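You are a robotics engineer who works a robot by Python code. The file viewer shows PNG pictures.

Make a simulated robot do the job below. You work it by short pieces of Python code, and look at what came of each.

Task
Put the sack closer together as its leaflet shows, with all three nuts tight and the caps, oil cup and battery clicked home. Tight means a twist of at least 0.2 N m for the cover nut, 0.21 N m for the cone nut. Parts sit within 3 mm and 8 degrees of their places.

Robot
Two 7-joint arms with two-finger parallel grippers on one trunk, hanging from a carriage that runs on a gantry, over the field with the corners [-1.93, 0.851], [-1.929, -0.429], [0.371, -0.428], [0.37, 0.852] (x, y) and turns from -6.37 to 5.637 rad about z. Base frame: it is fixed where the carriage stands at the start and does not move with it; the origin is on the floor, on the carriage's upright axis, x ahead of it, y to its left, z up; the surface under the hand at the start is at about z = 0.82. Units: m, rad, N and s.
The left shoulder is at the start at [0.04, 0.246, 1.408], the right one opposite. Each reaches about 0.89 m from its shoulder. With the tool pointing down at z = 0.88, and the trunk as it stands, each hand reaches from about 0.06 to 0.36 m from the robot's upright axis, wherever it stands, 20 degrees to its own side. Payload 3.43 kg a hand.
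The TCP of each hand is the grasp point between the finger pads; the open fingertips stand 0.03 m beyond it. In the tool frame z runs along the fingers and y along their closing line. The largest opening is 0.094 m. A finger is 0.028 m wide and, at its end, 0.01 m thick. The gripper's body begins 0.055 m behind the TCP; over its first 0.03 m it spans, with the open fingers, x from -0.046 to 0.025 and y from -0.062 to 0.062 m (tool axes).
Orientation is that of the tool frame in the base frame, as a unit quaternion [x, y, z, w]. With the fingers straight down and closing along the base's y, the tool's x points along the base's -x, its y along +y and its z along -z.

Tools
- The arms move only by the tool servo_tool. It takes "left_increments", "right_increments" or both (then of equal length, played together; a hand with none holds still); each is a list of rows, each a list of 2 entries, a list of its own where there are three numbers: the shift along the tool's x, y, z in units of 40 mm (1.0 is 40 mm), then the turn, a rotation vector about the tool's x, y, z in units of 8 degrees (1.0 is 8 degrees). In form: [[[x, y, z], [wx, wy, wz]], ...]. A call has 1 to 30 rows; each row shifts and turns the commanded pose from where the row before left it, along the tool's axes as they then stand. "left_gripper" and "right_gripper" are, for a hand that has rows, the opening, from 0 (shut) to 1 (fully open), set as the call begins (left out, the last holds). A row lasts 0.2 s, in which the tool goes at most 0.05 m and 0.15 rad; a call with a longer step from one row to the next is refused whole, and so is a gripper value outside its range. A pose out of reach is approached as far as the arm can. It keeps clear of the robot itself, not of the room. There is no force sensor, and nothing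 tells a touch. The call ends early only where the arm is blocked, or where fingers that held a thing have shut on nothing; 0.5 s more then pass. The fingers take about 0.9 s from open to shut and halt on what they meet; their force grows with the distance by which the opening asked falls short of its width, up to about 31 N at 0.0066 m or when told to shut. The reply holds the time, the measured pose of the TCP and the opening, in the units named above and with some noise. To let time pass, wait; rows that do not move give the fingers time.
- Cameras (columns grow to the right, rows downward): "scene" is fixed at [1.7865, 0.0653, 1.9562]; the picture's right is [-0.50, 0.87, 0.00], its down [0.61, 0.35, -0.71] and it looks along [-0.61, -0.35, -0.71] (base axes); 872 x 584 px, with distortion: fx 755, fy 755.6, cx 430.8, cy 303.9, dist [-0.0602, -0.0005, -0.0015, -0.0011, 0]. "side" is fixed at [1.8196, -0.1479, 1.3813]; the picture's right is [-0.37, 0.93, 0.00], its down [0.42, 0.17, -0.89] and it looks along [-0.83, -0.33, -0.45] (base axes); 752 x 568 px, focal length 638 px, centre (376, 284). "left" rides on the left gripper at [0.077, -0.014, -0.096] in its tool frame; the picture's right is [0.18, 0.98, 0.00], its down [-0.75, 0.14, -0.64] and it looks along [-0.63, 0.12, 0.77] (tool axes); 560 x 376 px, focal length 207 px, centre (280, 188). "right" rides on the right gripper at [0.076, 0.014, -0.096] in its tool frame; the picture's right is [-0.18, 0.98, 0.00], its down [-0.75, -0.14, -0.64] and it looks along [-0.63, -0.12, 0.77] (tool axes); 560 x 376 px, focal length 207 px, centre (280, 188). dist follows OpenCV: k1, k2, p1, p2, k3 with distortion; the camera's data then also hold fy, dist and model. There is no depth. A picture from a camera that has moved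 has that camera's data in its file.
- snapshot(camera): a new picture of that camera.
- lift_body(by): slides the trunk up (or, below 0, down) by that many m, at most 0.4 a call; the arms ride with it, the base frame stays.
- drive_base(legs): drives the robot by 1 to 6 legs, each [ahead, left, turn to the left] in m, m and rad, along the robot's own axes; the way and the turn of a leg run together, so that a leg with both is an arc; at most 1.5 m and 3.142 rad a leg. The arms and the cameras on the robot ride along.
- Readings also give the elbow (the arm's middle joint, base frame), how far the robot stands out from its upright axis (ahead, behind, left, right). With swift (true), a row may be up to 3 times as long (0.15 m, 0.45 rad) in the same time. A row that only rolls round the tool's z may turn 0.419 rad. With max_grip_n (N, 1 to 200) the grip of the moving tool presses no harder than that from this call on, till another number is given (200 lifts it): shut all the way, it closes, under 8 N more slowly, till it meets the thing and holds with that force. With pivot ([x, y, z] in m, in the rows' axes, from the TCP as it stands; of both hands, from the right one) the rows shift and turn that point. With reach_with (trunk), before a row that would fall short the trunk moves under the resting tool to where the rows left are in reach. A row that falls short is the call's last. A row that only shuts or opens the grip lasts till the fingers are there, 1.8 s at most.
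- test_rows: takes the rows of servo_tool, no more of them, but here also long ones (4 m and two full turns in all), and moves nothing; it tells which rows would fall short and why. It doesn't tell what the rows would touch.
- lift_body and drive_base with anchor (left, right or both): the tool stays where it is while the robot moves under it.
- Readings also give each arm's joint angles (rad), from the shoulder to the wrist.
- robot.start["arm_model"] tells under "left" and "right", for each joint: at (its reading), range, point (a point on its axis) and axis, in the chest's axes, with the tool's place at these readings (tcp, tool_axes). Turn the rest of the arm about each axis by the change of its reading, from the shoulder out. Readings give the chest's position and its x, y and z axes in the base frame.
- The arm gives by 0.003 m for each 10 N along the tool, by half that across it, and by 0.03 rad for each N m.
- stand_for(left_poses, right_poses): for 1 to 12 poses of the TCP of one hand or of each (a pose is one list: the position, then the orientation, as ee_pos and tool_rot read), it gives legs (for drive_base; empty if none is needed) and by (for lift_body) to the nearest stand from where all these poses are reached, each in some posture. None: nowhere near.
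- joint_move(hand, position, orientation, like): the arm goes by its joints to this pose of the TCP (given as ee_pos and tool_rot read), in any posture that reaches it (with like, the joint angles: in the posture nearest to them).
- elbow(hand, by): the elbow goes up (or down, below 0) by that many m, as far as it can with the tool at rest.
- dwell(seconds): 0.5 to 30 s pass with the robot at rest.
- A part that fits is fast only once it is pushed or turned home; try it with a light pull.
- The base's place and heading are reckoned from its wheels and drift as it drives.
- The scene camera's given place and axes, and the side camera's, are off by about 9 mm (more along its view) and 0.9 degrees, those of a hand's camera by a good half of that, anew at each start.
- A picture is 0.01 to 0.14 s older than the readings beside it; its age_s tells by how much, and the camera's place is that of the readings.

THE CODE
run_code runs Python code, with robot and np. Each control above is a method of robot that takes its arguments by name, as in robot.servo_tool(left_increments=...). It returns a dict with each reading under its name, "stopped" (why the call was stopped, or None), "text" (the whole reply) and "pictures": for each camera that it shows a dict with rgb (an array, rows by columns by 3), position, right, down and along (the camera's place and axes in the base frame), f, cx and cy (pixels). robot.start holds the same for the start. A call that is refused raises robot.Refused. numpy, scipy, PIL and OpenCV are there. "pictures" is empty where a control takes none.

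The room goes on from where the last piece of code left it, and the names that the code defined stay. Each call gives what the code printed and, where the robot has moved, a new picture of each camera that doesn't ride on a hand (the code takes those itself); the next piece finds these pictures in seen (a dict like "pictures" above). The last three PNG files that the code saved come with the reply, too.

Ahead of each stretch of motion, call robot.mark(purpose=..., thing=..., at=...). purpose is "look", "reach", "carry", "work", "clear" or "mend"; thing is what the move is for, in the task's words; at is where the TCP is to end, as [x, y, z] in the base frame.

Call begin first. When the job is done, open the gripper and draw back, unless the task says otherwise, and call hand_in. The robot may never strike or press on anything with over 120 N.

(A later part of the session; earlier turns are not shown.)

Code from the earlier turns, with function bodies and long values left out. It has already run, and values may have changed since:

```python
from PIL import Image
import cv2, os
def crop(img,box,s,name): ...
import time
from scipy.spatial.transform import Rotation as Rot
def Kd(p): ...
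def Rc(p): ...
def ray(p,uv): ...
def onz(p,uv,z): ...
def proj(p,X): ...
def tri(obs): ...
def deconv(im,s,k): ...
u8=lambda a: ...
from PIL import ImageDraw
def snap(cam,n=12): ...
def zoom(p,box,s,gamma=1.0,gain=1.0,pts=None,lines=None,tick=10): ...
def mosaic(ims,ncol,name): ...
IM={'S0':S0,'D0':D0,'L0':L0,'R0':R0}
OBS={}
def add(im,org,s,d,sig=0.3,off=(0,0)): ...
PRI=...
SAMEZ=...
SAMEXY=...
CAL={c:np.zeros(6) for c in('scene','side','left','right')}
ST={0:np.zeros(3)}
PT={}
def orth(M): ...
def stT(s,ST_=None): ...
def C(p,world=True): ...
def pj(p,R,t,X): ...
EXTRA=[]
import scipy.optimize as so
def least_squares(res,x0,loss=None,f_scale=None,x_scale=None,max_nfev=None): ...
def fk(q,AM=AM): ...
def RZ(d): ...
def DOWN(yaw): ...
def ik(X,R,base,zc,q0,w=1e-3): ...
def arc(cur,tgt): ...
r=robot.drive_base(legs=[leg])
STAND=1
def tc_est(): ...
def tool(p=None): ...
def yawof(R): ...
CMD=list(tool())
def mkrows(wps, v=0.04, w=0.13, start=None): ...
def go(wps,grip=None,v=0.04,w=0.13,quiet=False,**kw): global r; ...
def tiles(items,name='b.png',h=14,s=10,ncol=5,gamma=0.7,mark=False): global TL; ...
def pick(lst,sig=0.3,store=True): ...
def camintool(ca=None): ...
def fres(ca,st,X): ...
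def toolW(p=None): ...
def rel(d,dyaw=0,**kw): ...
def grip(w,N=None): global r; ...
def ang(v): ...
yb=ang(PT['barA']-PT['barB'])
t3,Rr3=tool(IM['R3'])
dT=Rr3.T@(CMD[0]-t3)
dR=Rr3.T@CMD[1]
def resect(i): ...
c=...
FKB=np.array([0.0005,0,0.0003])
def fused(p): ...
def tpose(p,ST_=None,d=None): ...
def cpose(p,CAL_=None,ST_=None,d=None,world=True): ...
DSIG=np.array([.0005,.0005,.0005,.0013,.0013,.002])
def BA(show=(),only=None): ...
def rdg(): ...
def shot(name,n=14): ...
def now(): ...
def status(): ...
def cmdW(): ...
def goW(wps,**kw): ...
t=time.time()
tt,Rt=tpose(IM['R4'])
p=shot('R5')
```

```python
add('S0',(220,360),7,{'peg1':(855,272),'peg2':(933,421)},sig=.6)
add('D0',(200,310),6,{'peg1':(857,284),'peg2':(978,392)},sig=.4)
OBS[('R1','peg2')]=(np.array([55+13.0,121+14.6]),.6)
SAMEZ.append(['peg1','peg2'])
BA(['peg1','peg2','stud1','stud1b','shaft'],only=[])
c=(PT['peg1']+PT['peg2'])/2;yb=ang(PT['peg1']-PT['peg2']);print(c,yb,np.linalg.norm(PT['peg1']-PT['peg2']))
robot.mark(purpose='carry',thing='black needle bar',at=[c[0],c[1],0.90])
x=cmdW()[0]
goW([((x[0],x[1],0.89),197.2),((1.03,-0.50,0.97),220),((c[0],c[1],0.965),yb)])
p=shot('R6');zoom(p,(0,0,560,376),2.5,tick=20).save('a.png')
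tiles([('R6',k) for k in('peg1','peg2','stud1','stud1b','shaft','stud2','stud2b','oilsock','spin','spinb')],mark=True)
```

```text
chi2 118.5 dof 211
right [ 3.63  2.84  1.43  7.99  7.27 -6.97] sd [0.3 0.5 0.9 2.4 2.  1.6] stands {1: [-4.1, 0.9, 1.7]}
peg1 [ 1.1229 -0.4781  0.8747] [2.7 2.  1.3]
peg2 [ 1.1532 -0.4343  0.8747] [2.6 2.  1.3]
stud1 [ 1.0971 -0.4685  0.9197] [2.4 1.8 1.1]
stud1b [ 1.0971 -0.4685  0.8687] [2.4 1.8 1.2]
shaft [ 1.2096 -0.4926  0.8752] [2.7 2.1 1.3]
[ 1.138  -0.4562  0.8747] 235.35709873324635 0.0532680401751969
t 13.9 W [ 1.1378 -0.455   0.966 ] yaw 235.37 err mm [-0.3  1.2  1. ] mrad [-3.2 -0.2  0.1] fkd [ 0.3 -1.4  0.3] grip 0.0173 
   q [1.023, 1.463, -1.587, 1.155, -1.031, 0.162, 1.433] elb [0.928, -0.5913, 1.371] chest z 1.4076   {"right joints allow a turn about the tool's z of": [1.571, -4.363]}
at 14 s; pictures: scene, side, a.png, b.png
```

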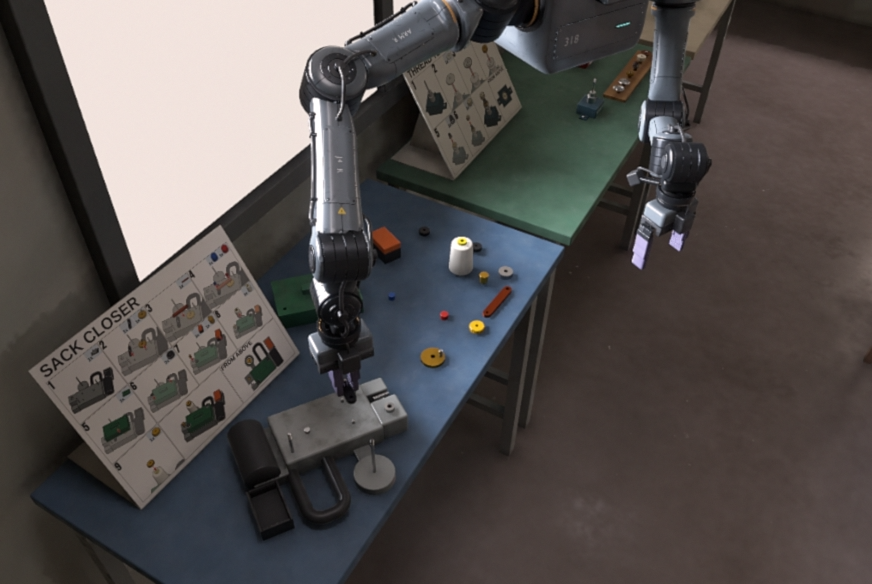

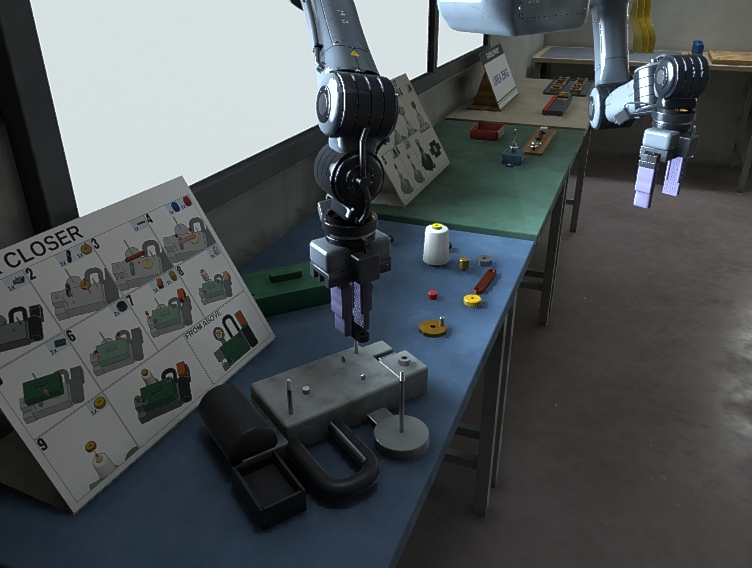

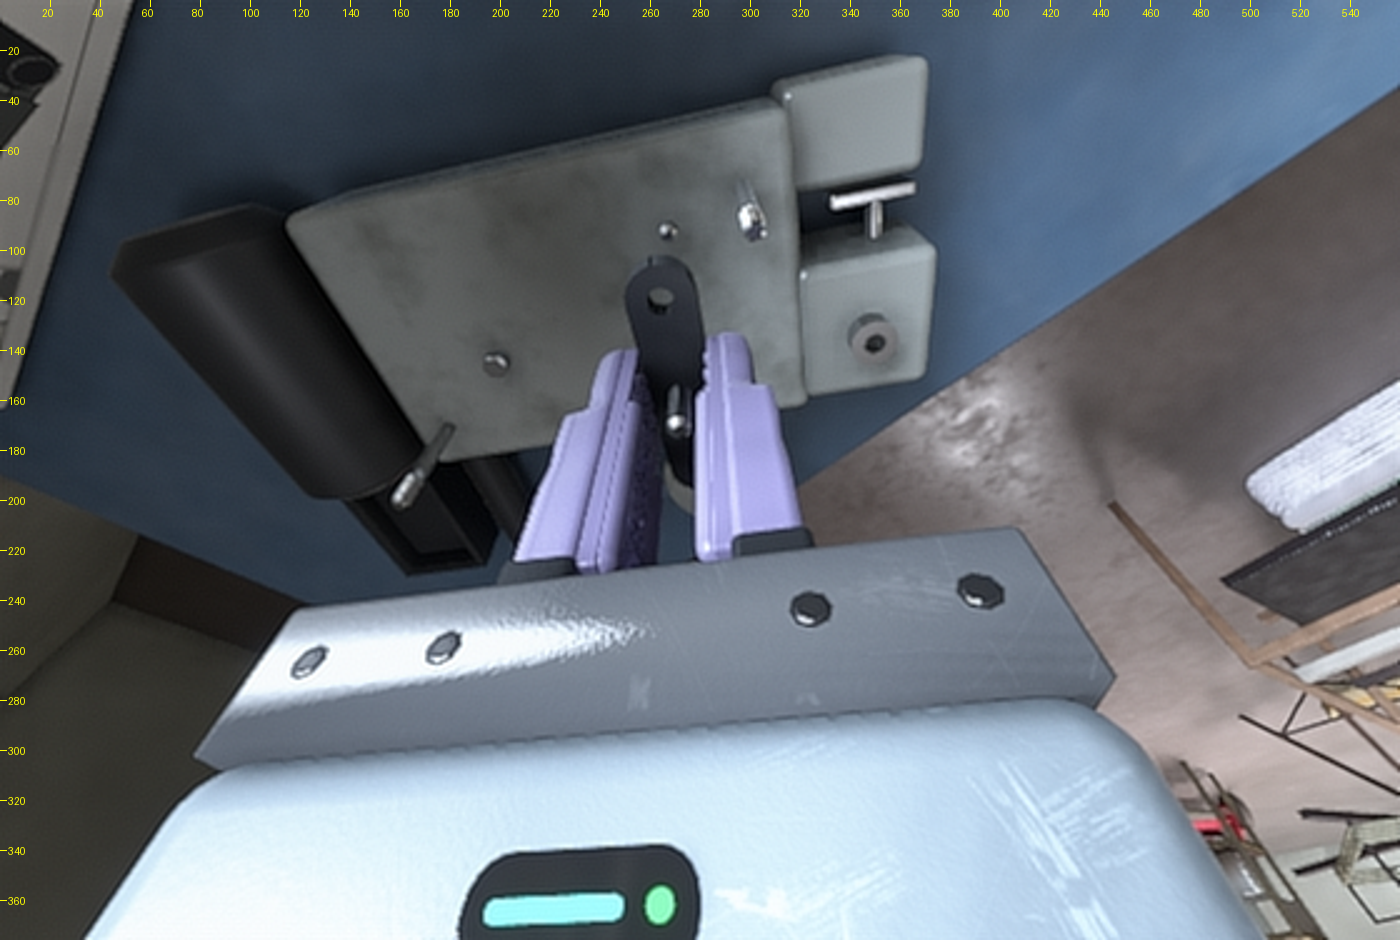

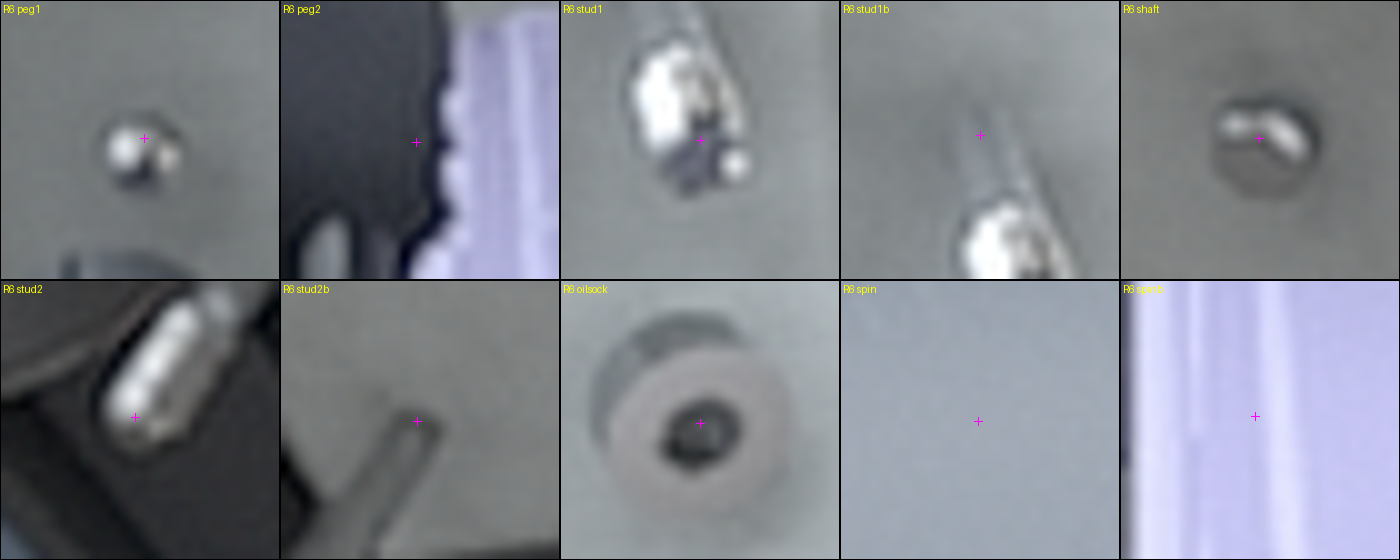

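```python
pick([(143,158,.5),(703,158,.6),(1263,159,.4),(141,418,.6),(418,428,.5),(700,435,.25)])
BA(['peg1','peg2','stud1','stud1b','stud2','shaft','oilsock','spin'],only=['R6'])
MO=(PT['stud1b']+PT['stud2b'])/2;MY=-34.6
def M2W(u,v,z): return np.r_[(MO+RZ(MY)@np.array([u,v,0])*1e-3)[:2],z]
def W2M(X): a=RZ(MY).T@(np.array(X)-MO)*1e3; return a
def rect(p,z,box,s,gamma=.7,gain=1,circ=(),O=None,Y=None,pose=None,tick=10,polys=()):
    O=MO if O is None else O;Y=MY if Y is None else Y
    u0,v0,u1,v1=box;w,h=int((u1-u0)*s),int((v1-v0)*s)
    U,V=np.meshgrid(u0+(np.arange(w)+.5)/s,v1-(np.arange(h)+.5)/s)
    X=np.c_[U.ravel(),V.ravel(),np.zeros(U.size)]*1e-3@RZ(Y).T+[O[0],O[1],z]
    uv=pj(p,*(pose or cpose(p)),X).reshape(h,w,2).astype(np.float32)-.5
    a=cv2.remap(p['f32'],uv[...,0],uv[...,1],cv2.INTER_CUBIC)
    im=Image.fromarray(u8(255*np.clip(a*gain/255,0,1)**gamma));d=ImageDraw.Draw(im)
    for x in range(int(np.ceil(u0/tick))*tick,int(u1),tick): d.line([((x-u0)*s,0),((x-u0)*s,6)],fill=(255,255,0));d.text(((x-u0)*s-6,7),str(x),fill=(255,255,0))
    for y in range(int(np.ceil(v0/tick))*tick,int(v1),tick): d.line([(0,(v1-y)*s),(6,(v1-y)*s)],fill=(255,255,0));d.text((8,(v1-y)*s-5),str(y),fill=(255,255,0))
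    for cu,cv_,cr in circ:
        for a_ in np.linspace(0,2*np.pi,max(12,int(cr*s)),endpoint=False):
            x,y=(cu+cr*np.cos(a_)-u0)*s,(v1-cv_-cr*np.sin(a_))*s;d.rectangle((x-.5,y-.5,x+.5,y+.5),fill=(0,255,0))
    for pl in polys: d.line([((a_-u0)*s,(v1-b_)*s) for a_,b_ in pl],fill=(0,255,0))
    return im
for k in['peg1','peg2','stud1','stud2','shaft','oilsock','spin','spinb','tray_o1','tray_o2','tray_o3']: print(k,W2M(PT[k]).round(2))
rect(IM['R6'],MO[2],(-140,-65,100,65),6.5,polys=[[(-88.5,-54),(88.5,-54),(88.5,54),(-88.5,54),(-88.5,-54)]]).save('a.png')
mosaic([rect(IM['R6'],z,(cu-10,cv_-10,cu+10,cv_+10),20,circ=[(cu,cv_,rr)],tick=2) for (cu,cv_,z,rr) in [(*W2M(PT['peg1'])[:2],MO[2]+.004,3),(*W2M(PT['shaft'])[:2],PT['shaft'][2],5),(*W2M(PT['oilsock'])[:2],PT['oilsock'][2],4)]]+[zoom(IM[k],(244,98,284,138),10,.6) for k in('R5','R6')],3,'b.png')
```

```text
chi2 123.2 dof 223
right [ 3.6   2.8   1.39  7.7   7.64 -7.59] sd [0.3 0.5 0.9 2.2 1.8 1.5] stands {1: [-3.8, 1.2, 1.1]}
R6 rms 0.19 d [-0.2 -0.3 -0.1 -0.2  0.1  0.4] []
peg1 [ 1.124  -0.4777  0.8749] [2.1 1.9 1.1]
peg2 [ 1.1539 -0.434   0.8749] [2.2 1.9 1.1]
stud1 [ 1.0977 -0.4683  0.9196] [2.1 1.8 1. ]
stud1b [ 1.0977 -0.4683  0.8686] [2.1 1.8 1.1]
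stud2 [ 1.2574 -0.4896  0.9196] [2.4 2.1 1. ]
shaft [ 1.2108 -0.4919  0.8758] [2.3 2.  1.1]
oilsock [ 1.0962 -0.3941  0.8776] [2.  1.8 1.1]
spin [ 1.205  -0.3589  0.9311] [2.3 2.  1.1]
peg1 [-44.79 -29.37   6.3 ]
peg2 [-45.    23.66   6.29]
stud1 [-71.79 -36.55  50.99]
stud2 [71.76 36.55 50.98]
shaft [34.71  8.23  7.22]
oilsock [-115.18   23.72    8.93]
spin [-45.54 114.41  62.5 ]
spinb [-45.55 114.43 -30.19]
tray_o1 [165.52 148.42 -18.99]
tray_o2 [111.38 147.44 -19.01]
tray_o3 [165.5   66.3  -18.99]
at 14 s; pictures: a.png, b.png
```

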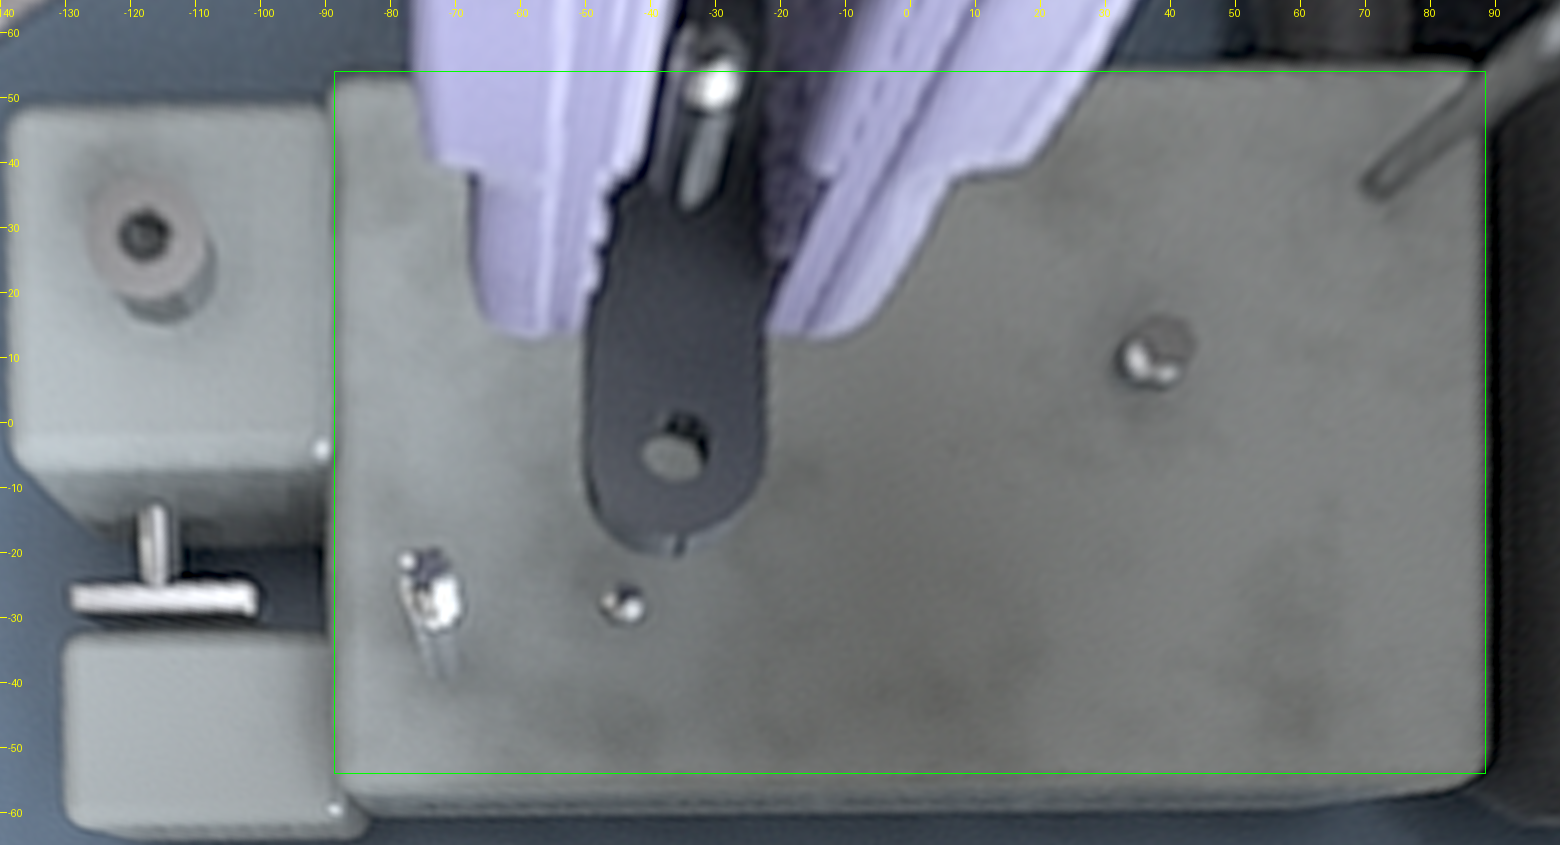

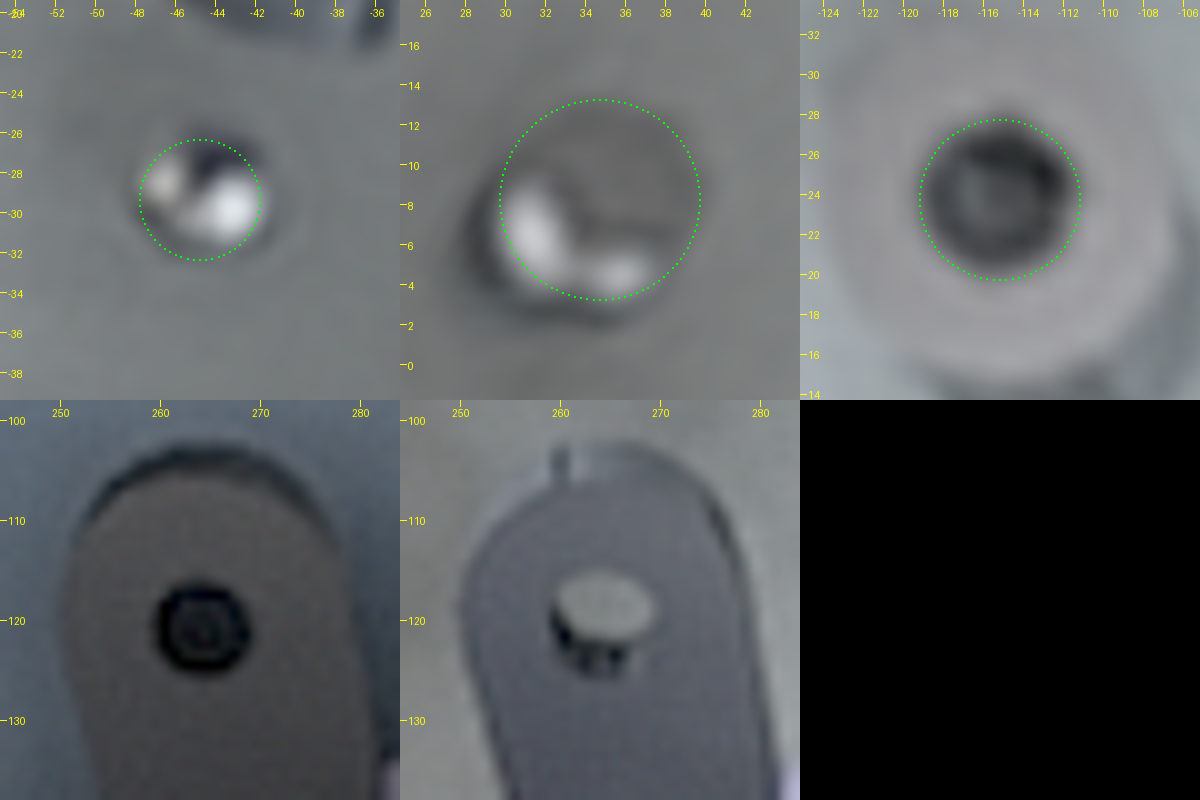

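```python
MY=-34.3
def intool(uv,z):
    R,t=camintool();v=R@np.array([(uv[0]-280)/207.2,(uv[1]-188)/207.2,1]);return t+v*(z-t[2])/v[2]
hA=intool((264.3,120.8),0.0254);print(hA)
Rg=DOWN(MY+270);tg=PT['peg1']-Rg@hA;tg[2]=0.909;print(tg)
goW([(tg-np.array([0,0.0005,0.0005]),Rg)],v=0.025)
p=shot('R7');zoom(p,(0,0,560,376),2.5,tick=20).save('a.png')
tiles([('R7',k) for k in('peg1','stud1','stud1b','shaft','stud2','stud2b','oilsock')],mark=True,ncol=4)
```

```text
[0.027  0.0003 0.0254]
[ 1.1395 -0.4556  0.909 ]
t 15.2 W [ 1.1393 -0.4546  0.9097] yaw 235.79 err mm [-0.2  1.5  1.2] mrad [-4.3  1.7  1.6] fkd [ 0.4 -0.1 -0.7] grip 0.0173 
   q [0.913, 1.342, -1.62, 1.007, -0.899, 0.223, 1.433] elb [0.9291, -0.5606, 1.3411] chest z 1.4076   {"right joints allow a turn about the tool's z of": [1.571, -4.712]}
at 15 s; pictures: scene, side, a.png, b.png
```

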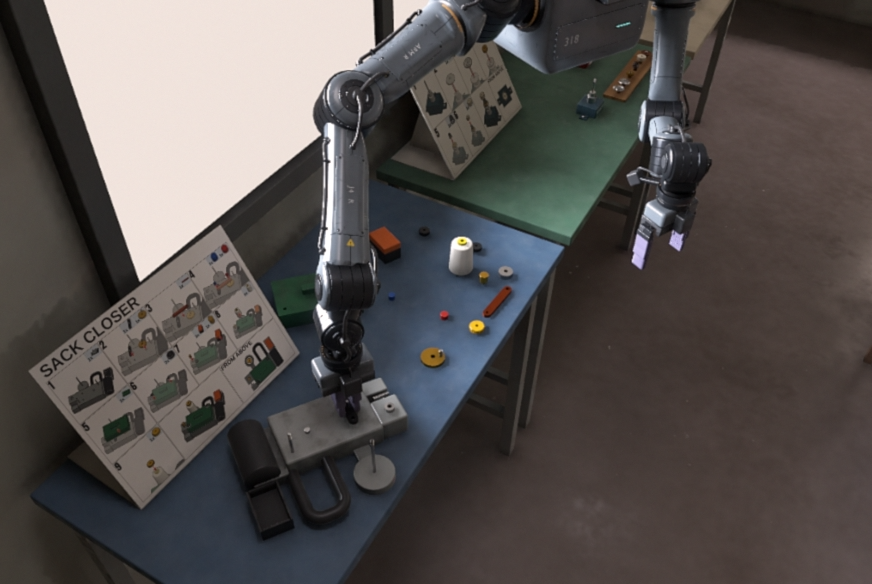

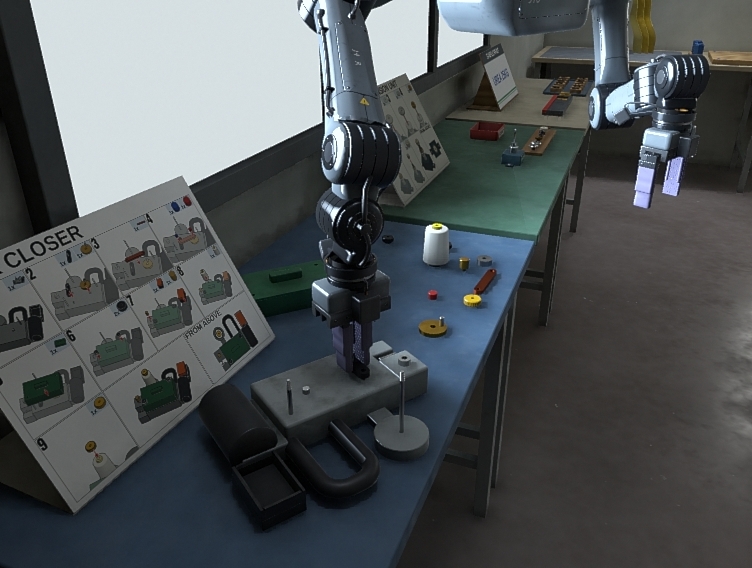

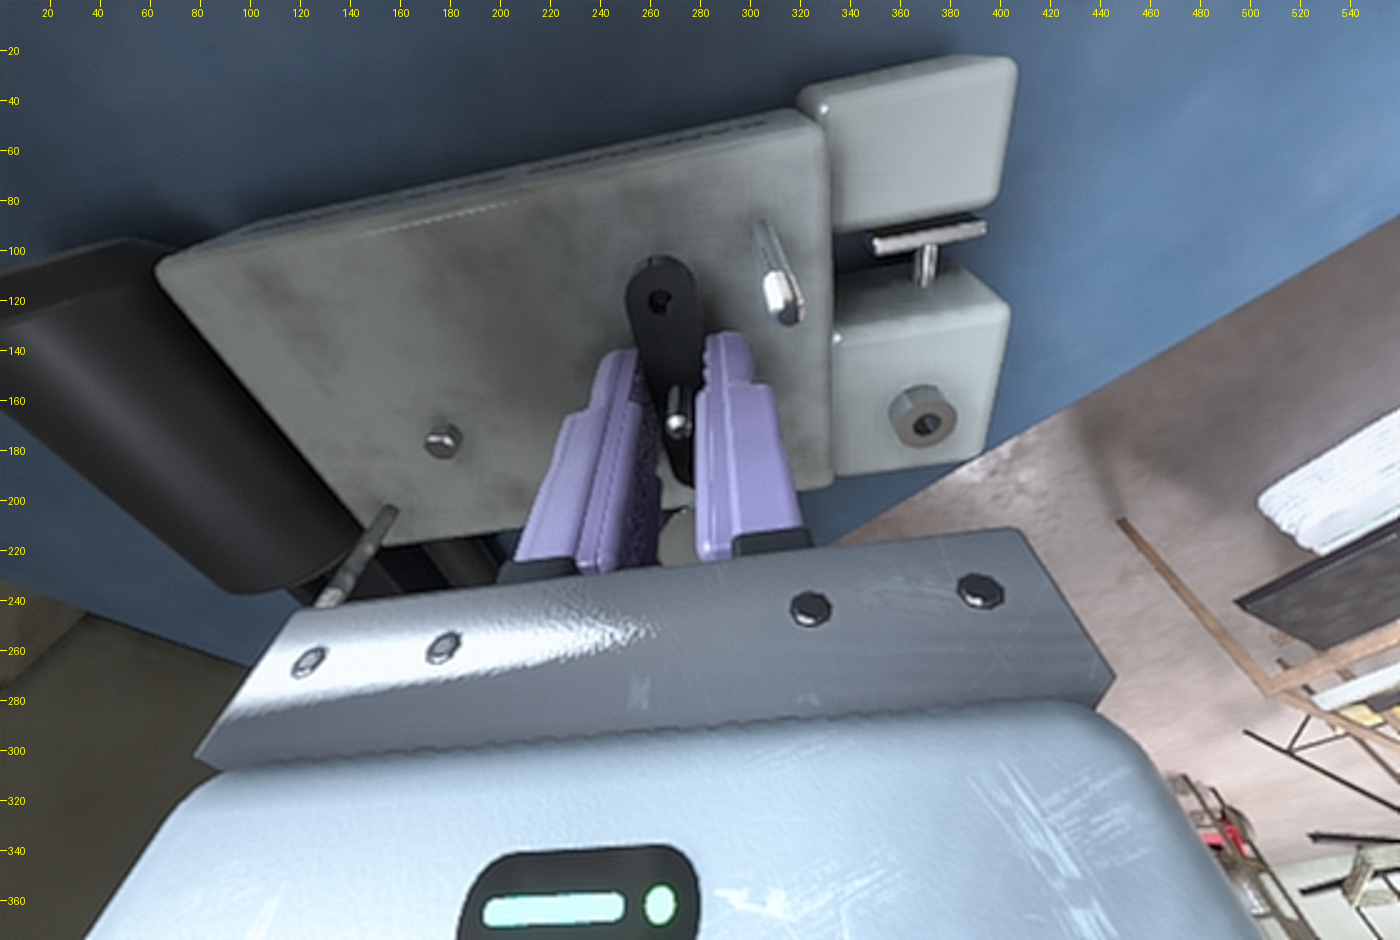

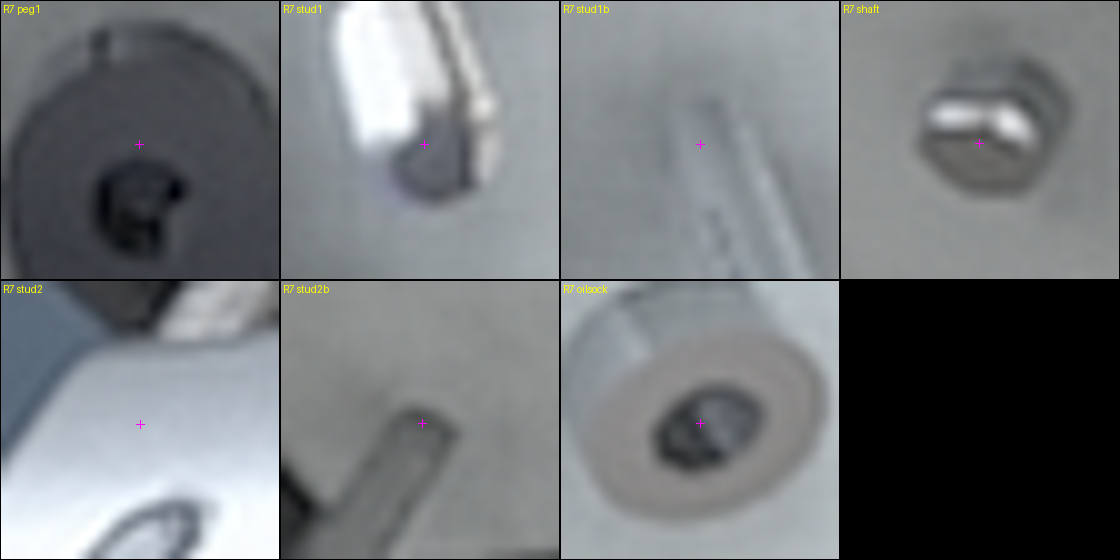

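```python
pick([(435,155,.5),(982,155,.4),(424,432,.4),(708,428,.2)])
def rarr(p,z,box,s,O=None,Y=None):
    O=MO if O is None else O;Y=MY if Y is None else Y
    u0,v0,u1,v1=box;w,h=int(round((u1-u0)*s)),int(round((v1-v0)*s))
    U,V=np.meshgrid(u0+(np.arange(w)+.5)/s,v1-(np.arange(h)+.5)/s)
    X=np.c_[U.ravel(),V.ravel(),np.zeros(U.size)]*1e-3@RZ(Y).T+[O[0],O[1],z]
    uv=pj(p,*cpose(p),X).reshape(h,w,2).astype(np.float32)-.5
    return cv2.remap(p['f32'],uv[...,0],uv[...,1],cv2.INTER_CUBIC)
def match(ia,ib,u,v,z,hw=11,sr=3,s=4):
    def bp(p,h):
        a=np.log(np.maximum(rarr(p,z,(u-h-3,v-h-3,u+h+3,v+h+3),s).mean(2),1));a=cv2.GaussianBlur(a,(0,0),.9*s)-cv2.GaussianBlur(a,(0,0),3*s);return a[3*s:-3*s,3*s:-3*s]
    A=bp(IM[ia],hw+sr)[sr*s:-sr*s,sr*s:-sr*s];B=bp(IM[ib],hw+sr);m=cv2.matchTemplate(B,A,cv2.TM_CCOEFF_NORMED);j,i=np.unravel_index(m.argmax(),m.shape)
    if not(0<i<m.shape[1]-1 and 0<j<m.shape[0]-1): return None,0
    sub=lambda a,b,c:.5*(a-c)/(a-2*b+c)
    return np.array([i+sub(*m[j,i-1:i+2])-sr*s,-(j+sub(*m[j-1:j+2,i])-sr*s)])/s,m.max()
for u,v in[(-15,-36),(10,-36),(35,-36),(60,-36),(60,-12),(10,-12),(35,-14),(64,12),(35,36),(-72,-3)]:
    print(u,v,*match('R6','R7',u,v,MO[2]),*match('R6','S0',u,v,MO[2]))
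BA(['peg1','peg2','stud1','stud1b','stud2','shaft','oilsock'],only=['R6','R7'])
def held(i,h): t,R=tpose(IM[i]);return t+R@np.array(h)
print(W2M(held('R7',hA+[0,0,.006])),W2M(PT['peg1']),W2M(held('R7',hA+[-.0528,-.0001,.006])),W2M(PT['peg2']))
```

```text
-15 -36 [-0.2093  0.4785] 0.85902387 [-0.3683  0.4105] 0.8989978
10 -36 [-0.2937  0.5099] 0.95721334 [-0.5159  0.683 ] 0.9457689
35 -36 [0.0114 0.3973] 0.88114905 [-0.5292  0.5284] 0.9003379
60 -36 [-0.0497  0.4929] 0.99209267 [-0.5164  0.3997] 0.9660675
60 -12 [-0.1022  0.4796] 0.97231585 None 0
10 -12 [-0.3479  0.4915] 0.8102346 [-0.3237  0.3368] 0.8307387
35 -14 [-0.0366  0.413 ] 0.9304643 [-0.7459 -0.3398] 0.3765444
64 12 [-0.2241  0.6186] 0.9622053 None 0
35 36 [-1.0692  0.7254] 0.943266 [-0.765 -0.935] 0.51212096
-72 -3 [ 1.5591 -1.1579] 0.47840622 [-0.0342  0.3882] 0.90333
chi2 125.4 dof 231
right [ 3.56  2.8   1.35  7.75  7.94 -7.65] sd [0.3 0.5 0.9 2.1 1.7 1.5] stands {1: [-4.0, 1.5, 0.7]}
R6 rms 0.18 d [-0.3 -0.2  0.1 -0.2 -0.   0.8] []
R7 rms 0.08 d [ 0.1 -0.2 -0.4  0.1  0.2 -0.4] []
peg1 [ 1.1237 -0.4775  0.8752] [2.  1.8 1.1]
peg2 [ 1.1535 -0.4338  0.8752] [2.1 1.9 1.1]
stud1 [ 1.0974 -0.4681  0.9199] [1.9 1.8 1. ]
stud1b [ 1.0974 -0.4681  0.869 ] [1.9 1.8 1.1]
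stud2 [ 1.257  -0.4894  0.9199] [2.2 2.1 1. ]
shaft [ 1.2105 -0.4916  0.8763] [2.2 2.  1.1]
oilsock [ 1.0958 -0.3939  0.8778] [1.9 1.8 1. ]
[-45.6684 -28.8293   9.4362] [-45.3253 -29.1848   6.5576] [-45.6078  23.9703   9.1959] [-45.2958  23.7877   6.5491]
at 15 s; pictures: none, as the robot has not moved
```

```python
TX={}
def newtx(ref,lst,z=None,grp=2,pre='tx'):
    for u,v in lst:
        k='%s%d'%(pre,len(TX));TX[k]=ref;PT[k]=M2W(u,v,PT['stud1b'][2] if z is None else z);OBS[(ref,k)]=(pj(IM[ref],*cpose(IM[ref]),PT[k])[0],.15);SAMEZ[grp].append(k)
def autotx(i,thr=.85,sr=3,keys=None,sig=.2):
    out=[]
    for k,ref in TX.items():
        if ref==i or (keys and not k.startswith(keys)): continue
        uv=pj(IM[i],*cpose(IM[i]),PT[k])[0];H_,W_=IM[i]['f32'].shape[:2]
        if not(15<uv[0]<W_-15 and 15<uv[1]<H_-15): continue
        X=onz(C(IM[ref]),OBS[(ref,k)][0],PT[k][2]);u,v,_=W2M(X);d,c=match(ref,i,u,v,X[2],sr=sr)
        if c>thr: out.append((k,d,c,M2W(u+d[0],v+d[1],X[2])))
    if not out: print('no texture matches');return
    md=np.median([o[1] for o in out],0);good=[o for o in out if np.linalg.norm(o[1]-md)<.7]
    for k,d,c,X in good: OBS[(i,k)]=(pj(IM[i],*cpose(IM[i]),X)[0],sig)
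    print(i,'texture',len(good),'of',len(out),'shift',md.round(2),'sd',np.std([o[1] for o in good],0).round(2))
def updM():
    global MO
    MO=(PT['stud1b']+PT['stud2b'])/2
updM()
newtx('R6',[(-15,-36),(10,-36),(35,-36),(60,-36),(60,-12),(10,-12),(35,-14),(64,12),(-72,-3)])
autotx('R7');autotx('S0');autotx('D0');BA(only=['R6','R7','S0','D0']);updM()
a=PT['peg1']-held('R7',hA+[0,0,.006]);b=PT['peg2']-held('R7',hA+[-.0528,-.0001,.006]);print(a,b)
d=(a+b)/2;d[2]=MO[2]-held('R7',[0,0,.0314])[2]-0.0005;print(d)
rel(d,v=0.005)
p=shot('R8');autotx('R8');BA(only=['R8']);updM();print(W2M(held('R8',hA+[0,0,.006])),W2M(PT['peg1']))
zoom(p,(190,80,370,230),7,.6).save('a.png')
D=snap('side',6);zoom(D,(310,330,410,400),10,.6).save('b.png')
```

```text
R7 texture 7 of 7 shift [-0.32 -0.09] sd [0.13 0.09]
S0 texture 5 of 5 shift [-0.51  0.46] sd [0.18 0.11]
D0 texture 4 of 4 shift [0.09 0.74] sd [0.21 0.09]
chi2 137.9 dof 263
right [ 3.61  2.69  1.43  7.11  7.53 -7.37] sd [0.3 0.5 0.9 2.  1.6 1.5] stands {1: [-3.8, 1.0, 1.0]}
S0 rms 0.2 d [0.] [('tray_o1', [0.1, -0.6])]
D0 rms 0.18 d [0.] []
R6 rms 0.16 d [-0.3 -0.1 -0.1  0.   0.1  0.3] []
R7 rms 0.11 d [ 0.1 -0.2 -0.4  0.1  0.  -0.6] []
[ 0.0001 -0.0005 -0.003 ] [ 0.0003 -0.0004 -0.0027]
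[ 0.0002 -0.0004 -0.0099]
t 16.1 W [ 1.1407 -0.4554  0.9025] yaw 235.78 err mm [1.1 1.4 3.9] mrad [-2.2  2.3  1.5] fkd [-0.5 -1.3 -0.1] grip 0.0173 
   q [0.895, 1.326, -1.621, 0.984, -0.883, 0.234, 1.433] elb [0.932, -0.557, 1.3346] chest z 1.4079   {"right joints allow a turn about the tool's z of": [1.745, -4.712]}
R8 texture 6 of 6 shift [0.82 0.87] sd [0.07 0.07]
chi2 141.9 dof 275
right [ 3.65  2.64  1.47  6.76  7.29 -7.41] sd [0.3 0.5 0.9 2.  1.6 1.5] stands {1: [-3.7, 0.8, 1.1]}
R8 rms 0.06 d [-0.5 -0.1 -0.2 -0.   0.1 -1.1] []
[-44.6215 -28.8334   2.4288] [-45.0068 -29.1128   6.4917]
at 16 s; pictures: scene, side, a.png, b.png
```

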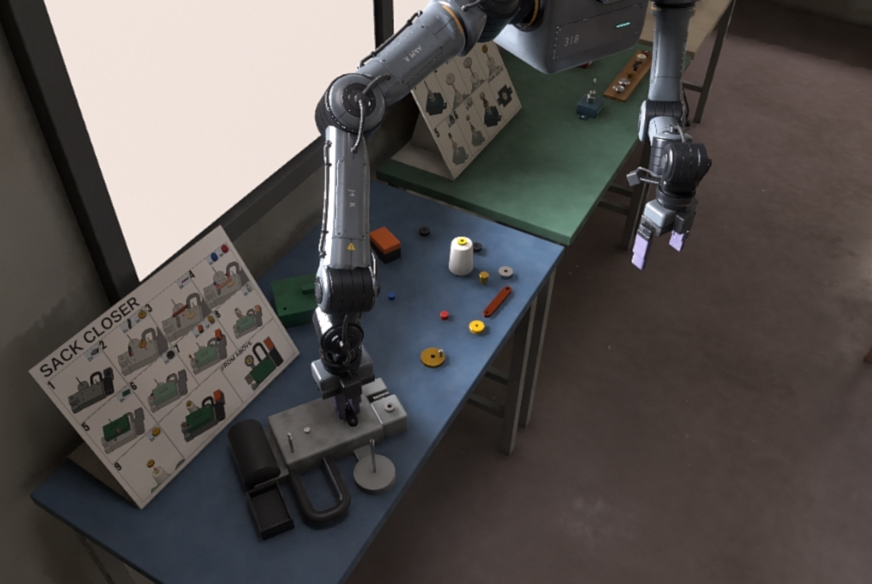

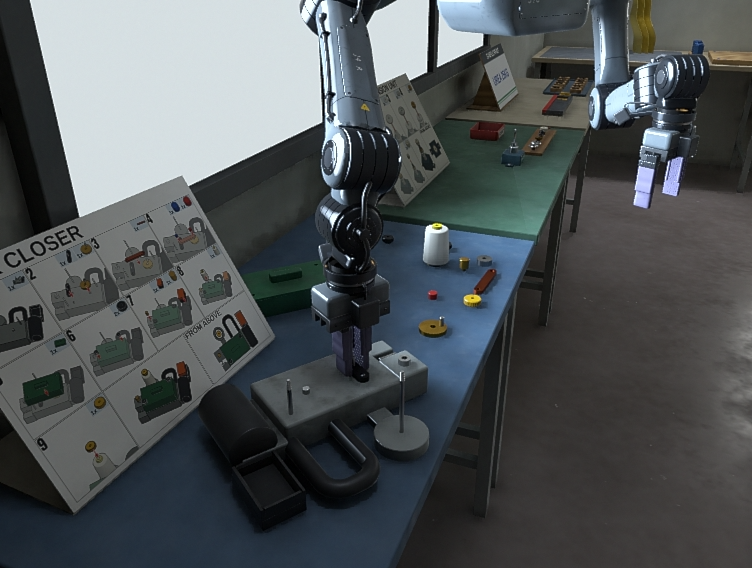

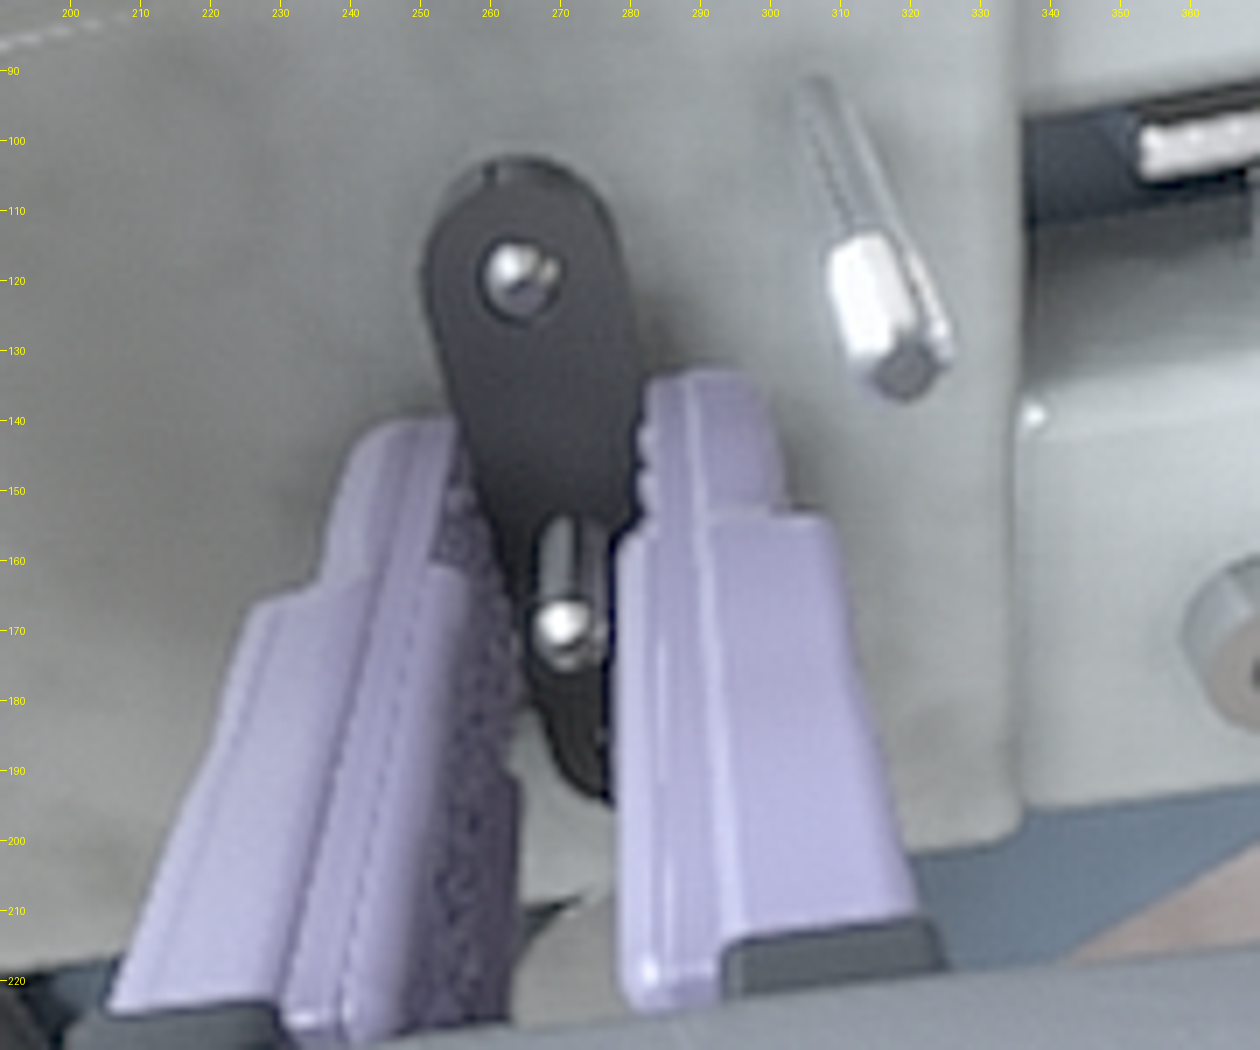

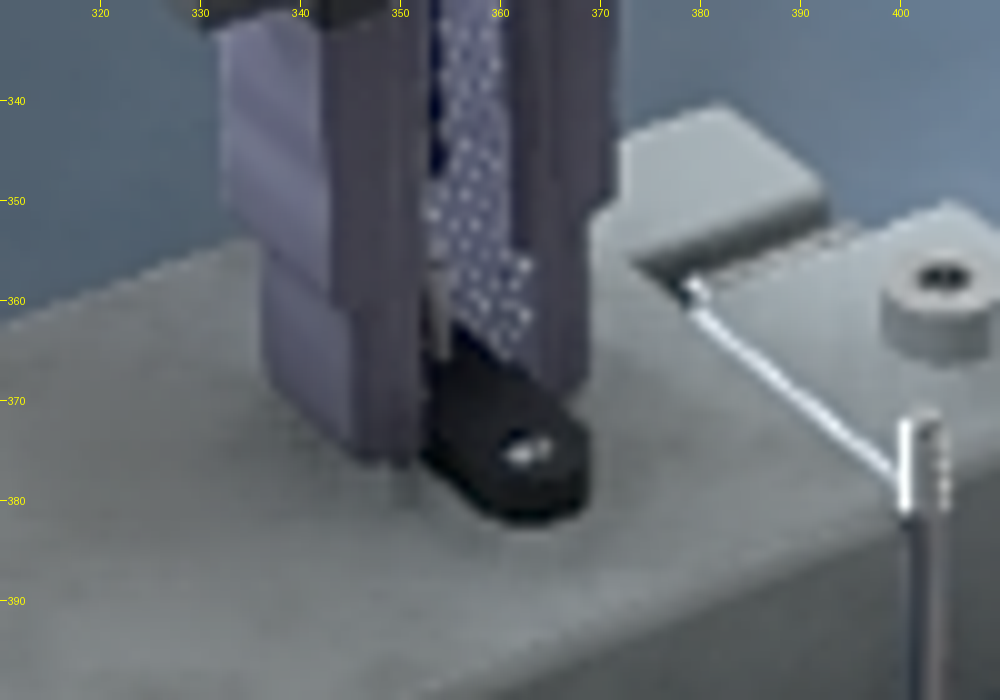

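```python
robot.mark(purpose='work',thing='black needle bar',at=(CMD[0]-[0,0,.002]).tolist())
rel([0,0,-0.0025],v=0.005)
p=shot('R9');autotx('R9');BA(only=['R9']);updM();print(W2M(held('R9',hA+[0,0,.006])),W2M(PT['peg1']))
D=snap('side',6)
mosaic([zoom(IM['R8'],(230,90,330,170),7,.6),zoom(p,(230,90,330,170),7,.6),zoom(D,(310,330,410,400),7,.6)],2,'a.png')
```

```text
t 16.4 W [ 1.1408 -0.4552  0.9025] yaw 235.78 err mm [1.  1.6 6.4] mrad [-0.9  3.5  1.3] fkd [-0.7 -0.3  0. ] grip 0.0173 
   q [0.895, 1.325, -1.62, 0.983, -0.883, 0.237, 1.433] elb [0.932, -0.557, 1.3346] chest z 1.4079   {"right joints allow a turn about the tool's z of": [1.745, -4.712]}
R9 texture 6 of 6 shift [0.21 0.79] sd [0.09 0.04]
chi2 143.9 dof 287
right [ 3.65  2.61  1.45  6.55  7.32 -7.47] sd [0.3 0.5 0.9 2.  1.6 1.5] stands {1: [-3.6, 0.9, 1.0]}
R9 rms 0.03 d [-0.4 -0.3 -0.1 -0.1  0.1 -0.7] []
[-44.6416 -28.8645   2.4825] [-45.0066 -29.1177   6.4786]
at 16 s; pictures: scene, side, a.png
```

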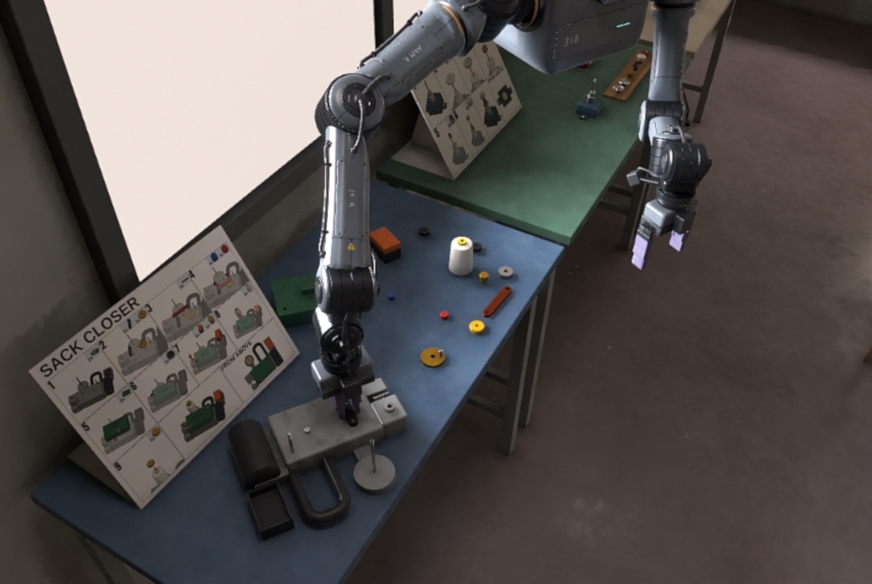

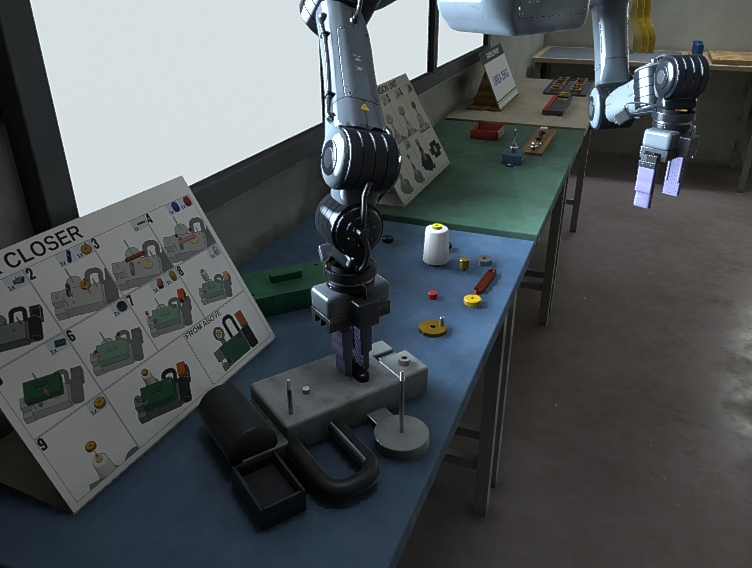

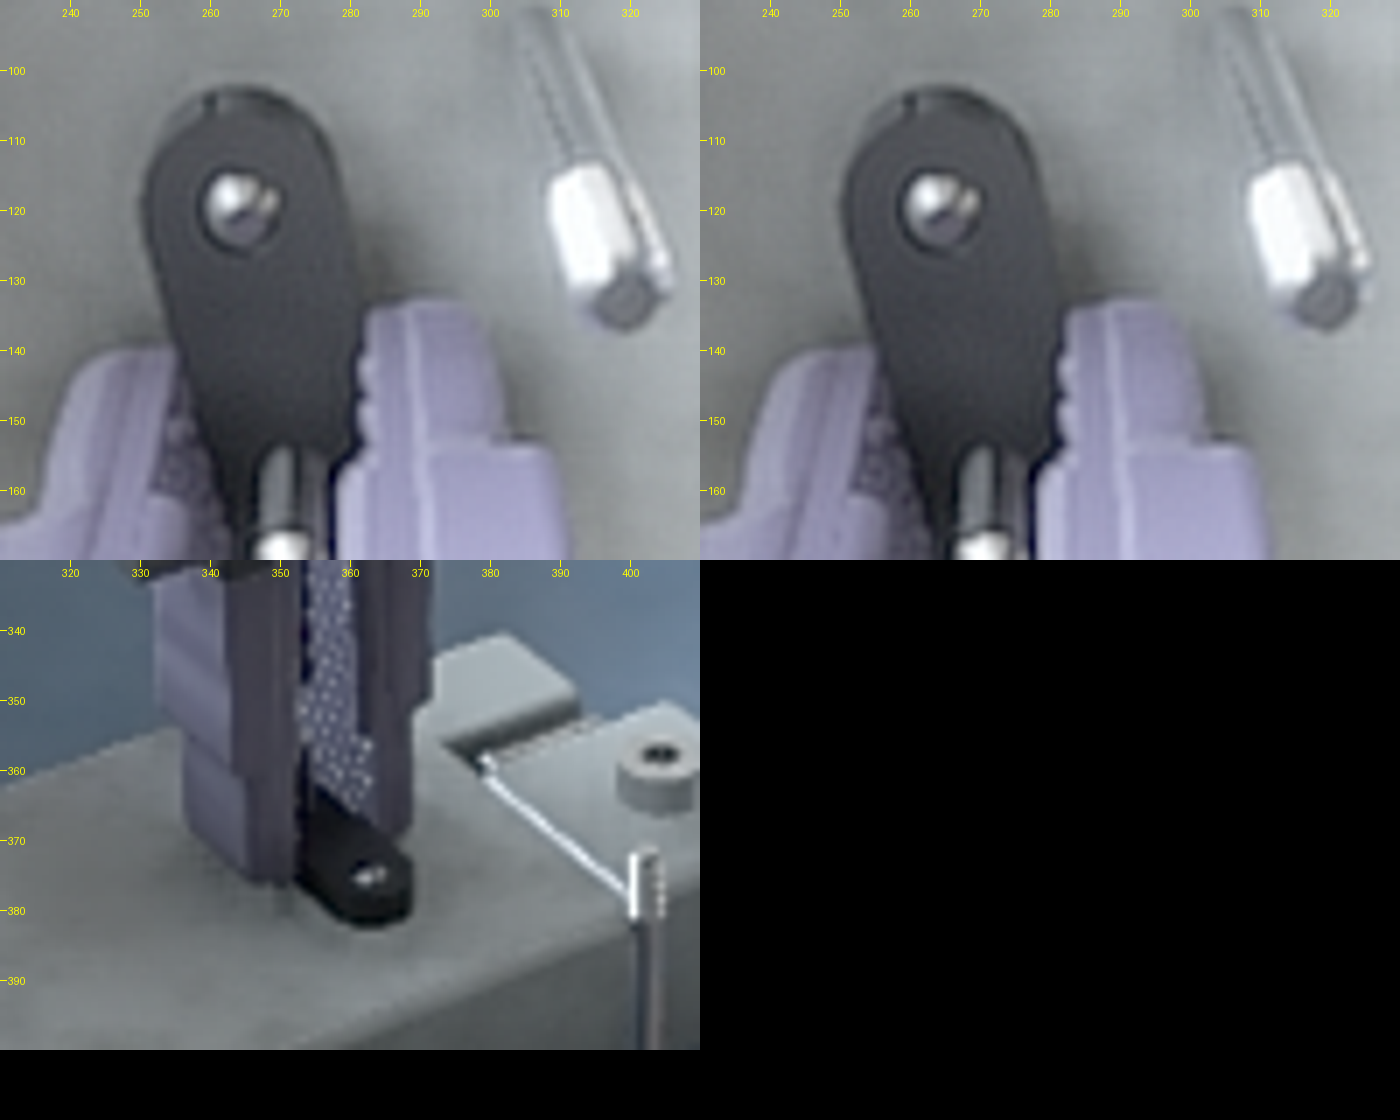

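```python
Dprev=D
robot.mark(purpose='clear',thing='black needle bar',at=(CMD[0]+[0,0,.07]).tolist())
rel([0,0,0.0055],grip=0.034,v=0.02)
p=shot('R10');D=snap('side',8);D['stand']=0
def circ3(c,rad,n=40,R=np.eye(3)):
    a=np.linspace(0,2*np.pi,n+1);return np.array(c)+np.c_[np.cos(a),np.sin(a),0*a]@R.T*rad
def ov(p,curves): return [(pj(p,*cpose(p),c[0]),c[1]) if isinstance(c,tuple) else pj(p,*cpose(p),c) for c in curves]
cs=[(circ3([*PT['peg2'][:2],MO[2]],.009),0)]
mosaic([zoom(IM['R9'],(230,90,330,200),6,.6),zoom(p,(230,90,330,200),6,.6),zoom(Dprev,(335,345,385,395),12,.5,lines=ov(D,cs)),zoom(D,(335,345,385,395),12,.5,lines=ov(D,cs))],2,'a.png')
```

```text
t 17.2 W [ 1.1394 -0.4557  0.9027] yaw 235.73 err mm [-0.5  1.1  1.1] mrad [0.  4.  0.6] fkd [ 1.   0.1 -0.1] grip 0.0342 
   q [0.895, 1.328, -1.618, 0.986, -0.883, 0.236, 1.433] elb [0.9309, -0.5597, 1.3389] chest z 1.4076   {"right joints allow a turn about the tool's z of": [1.571, -4.712]}
at 17 s; pictures: scene, side, a.png
```

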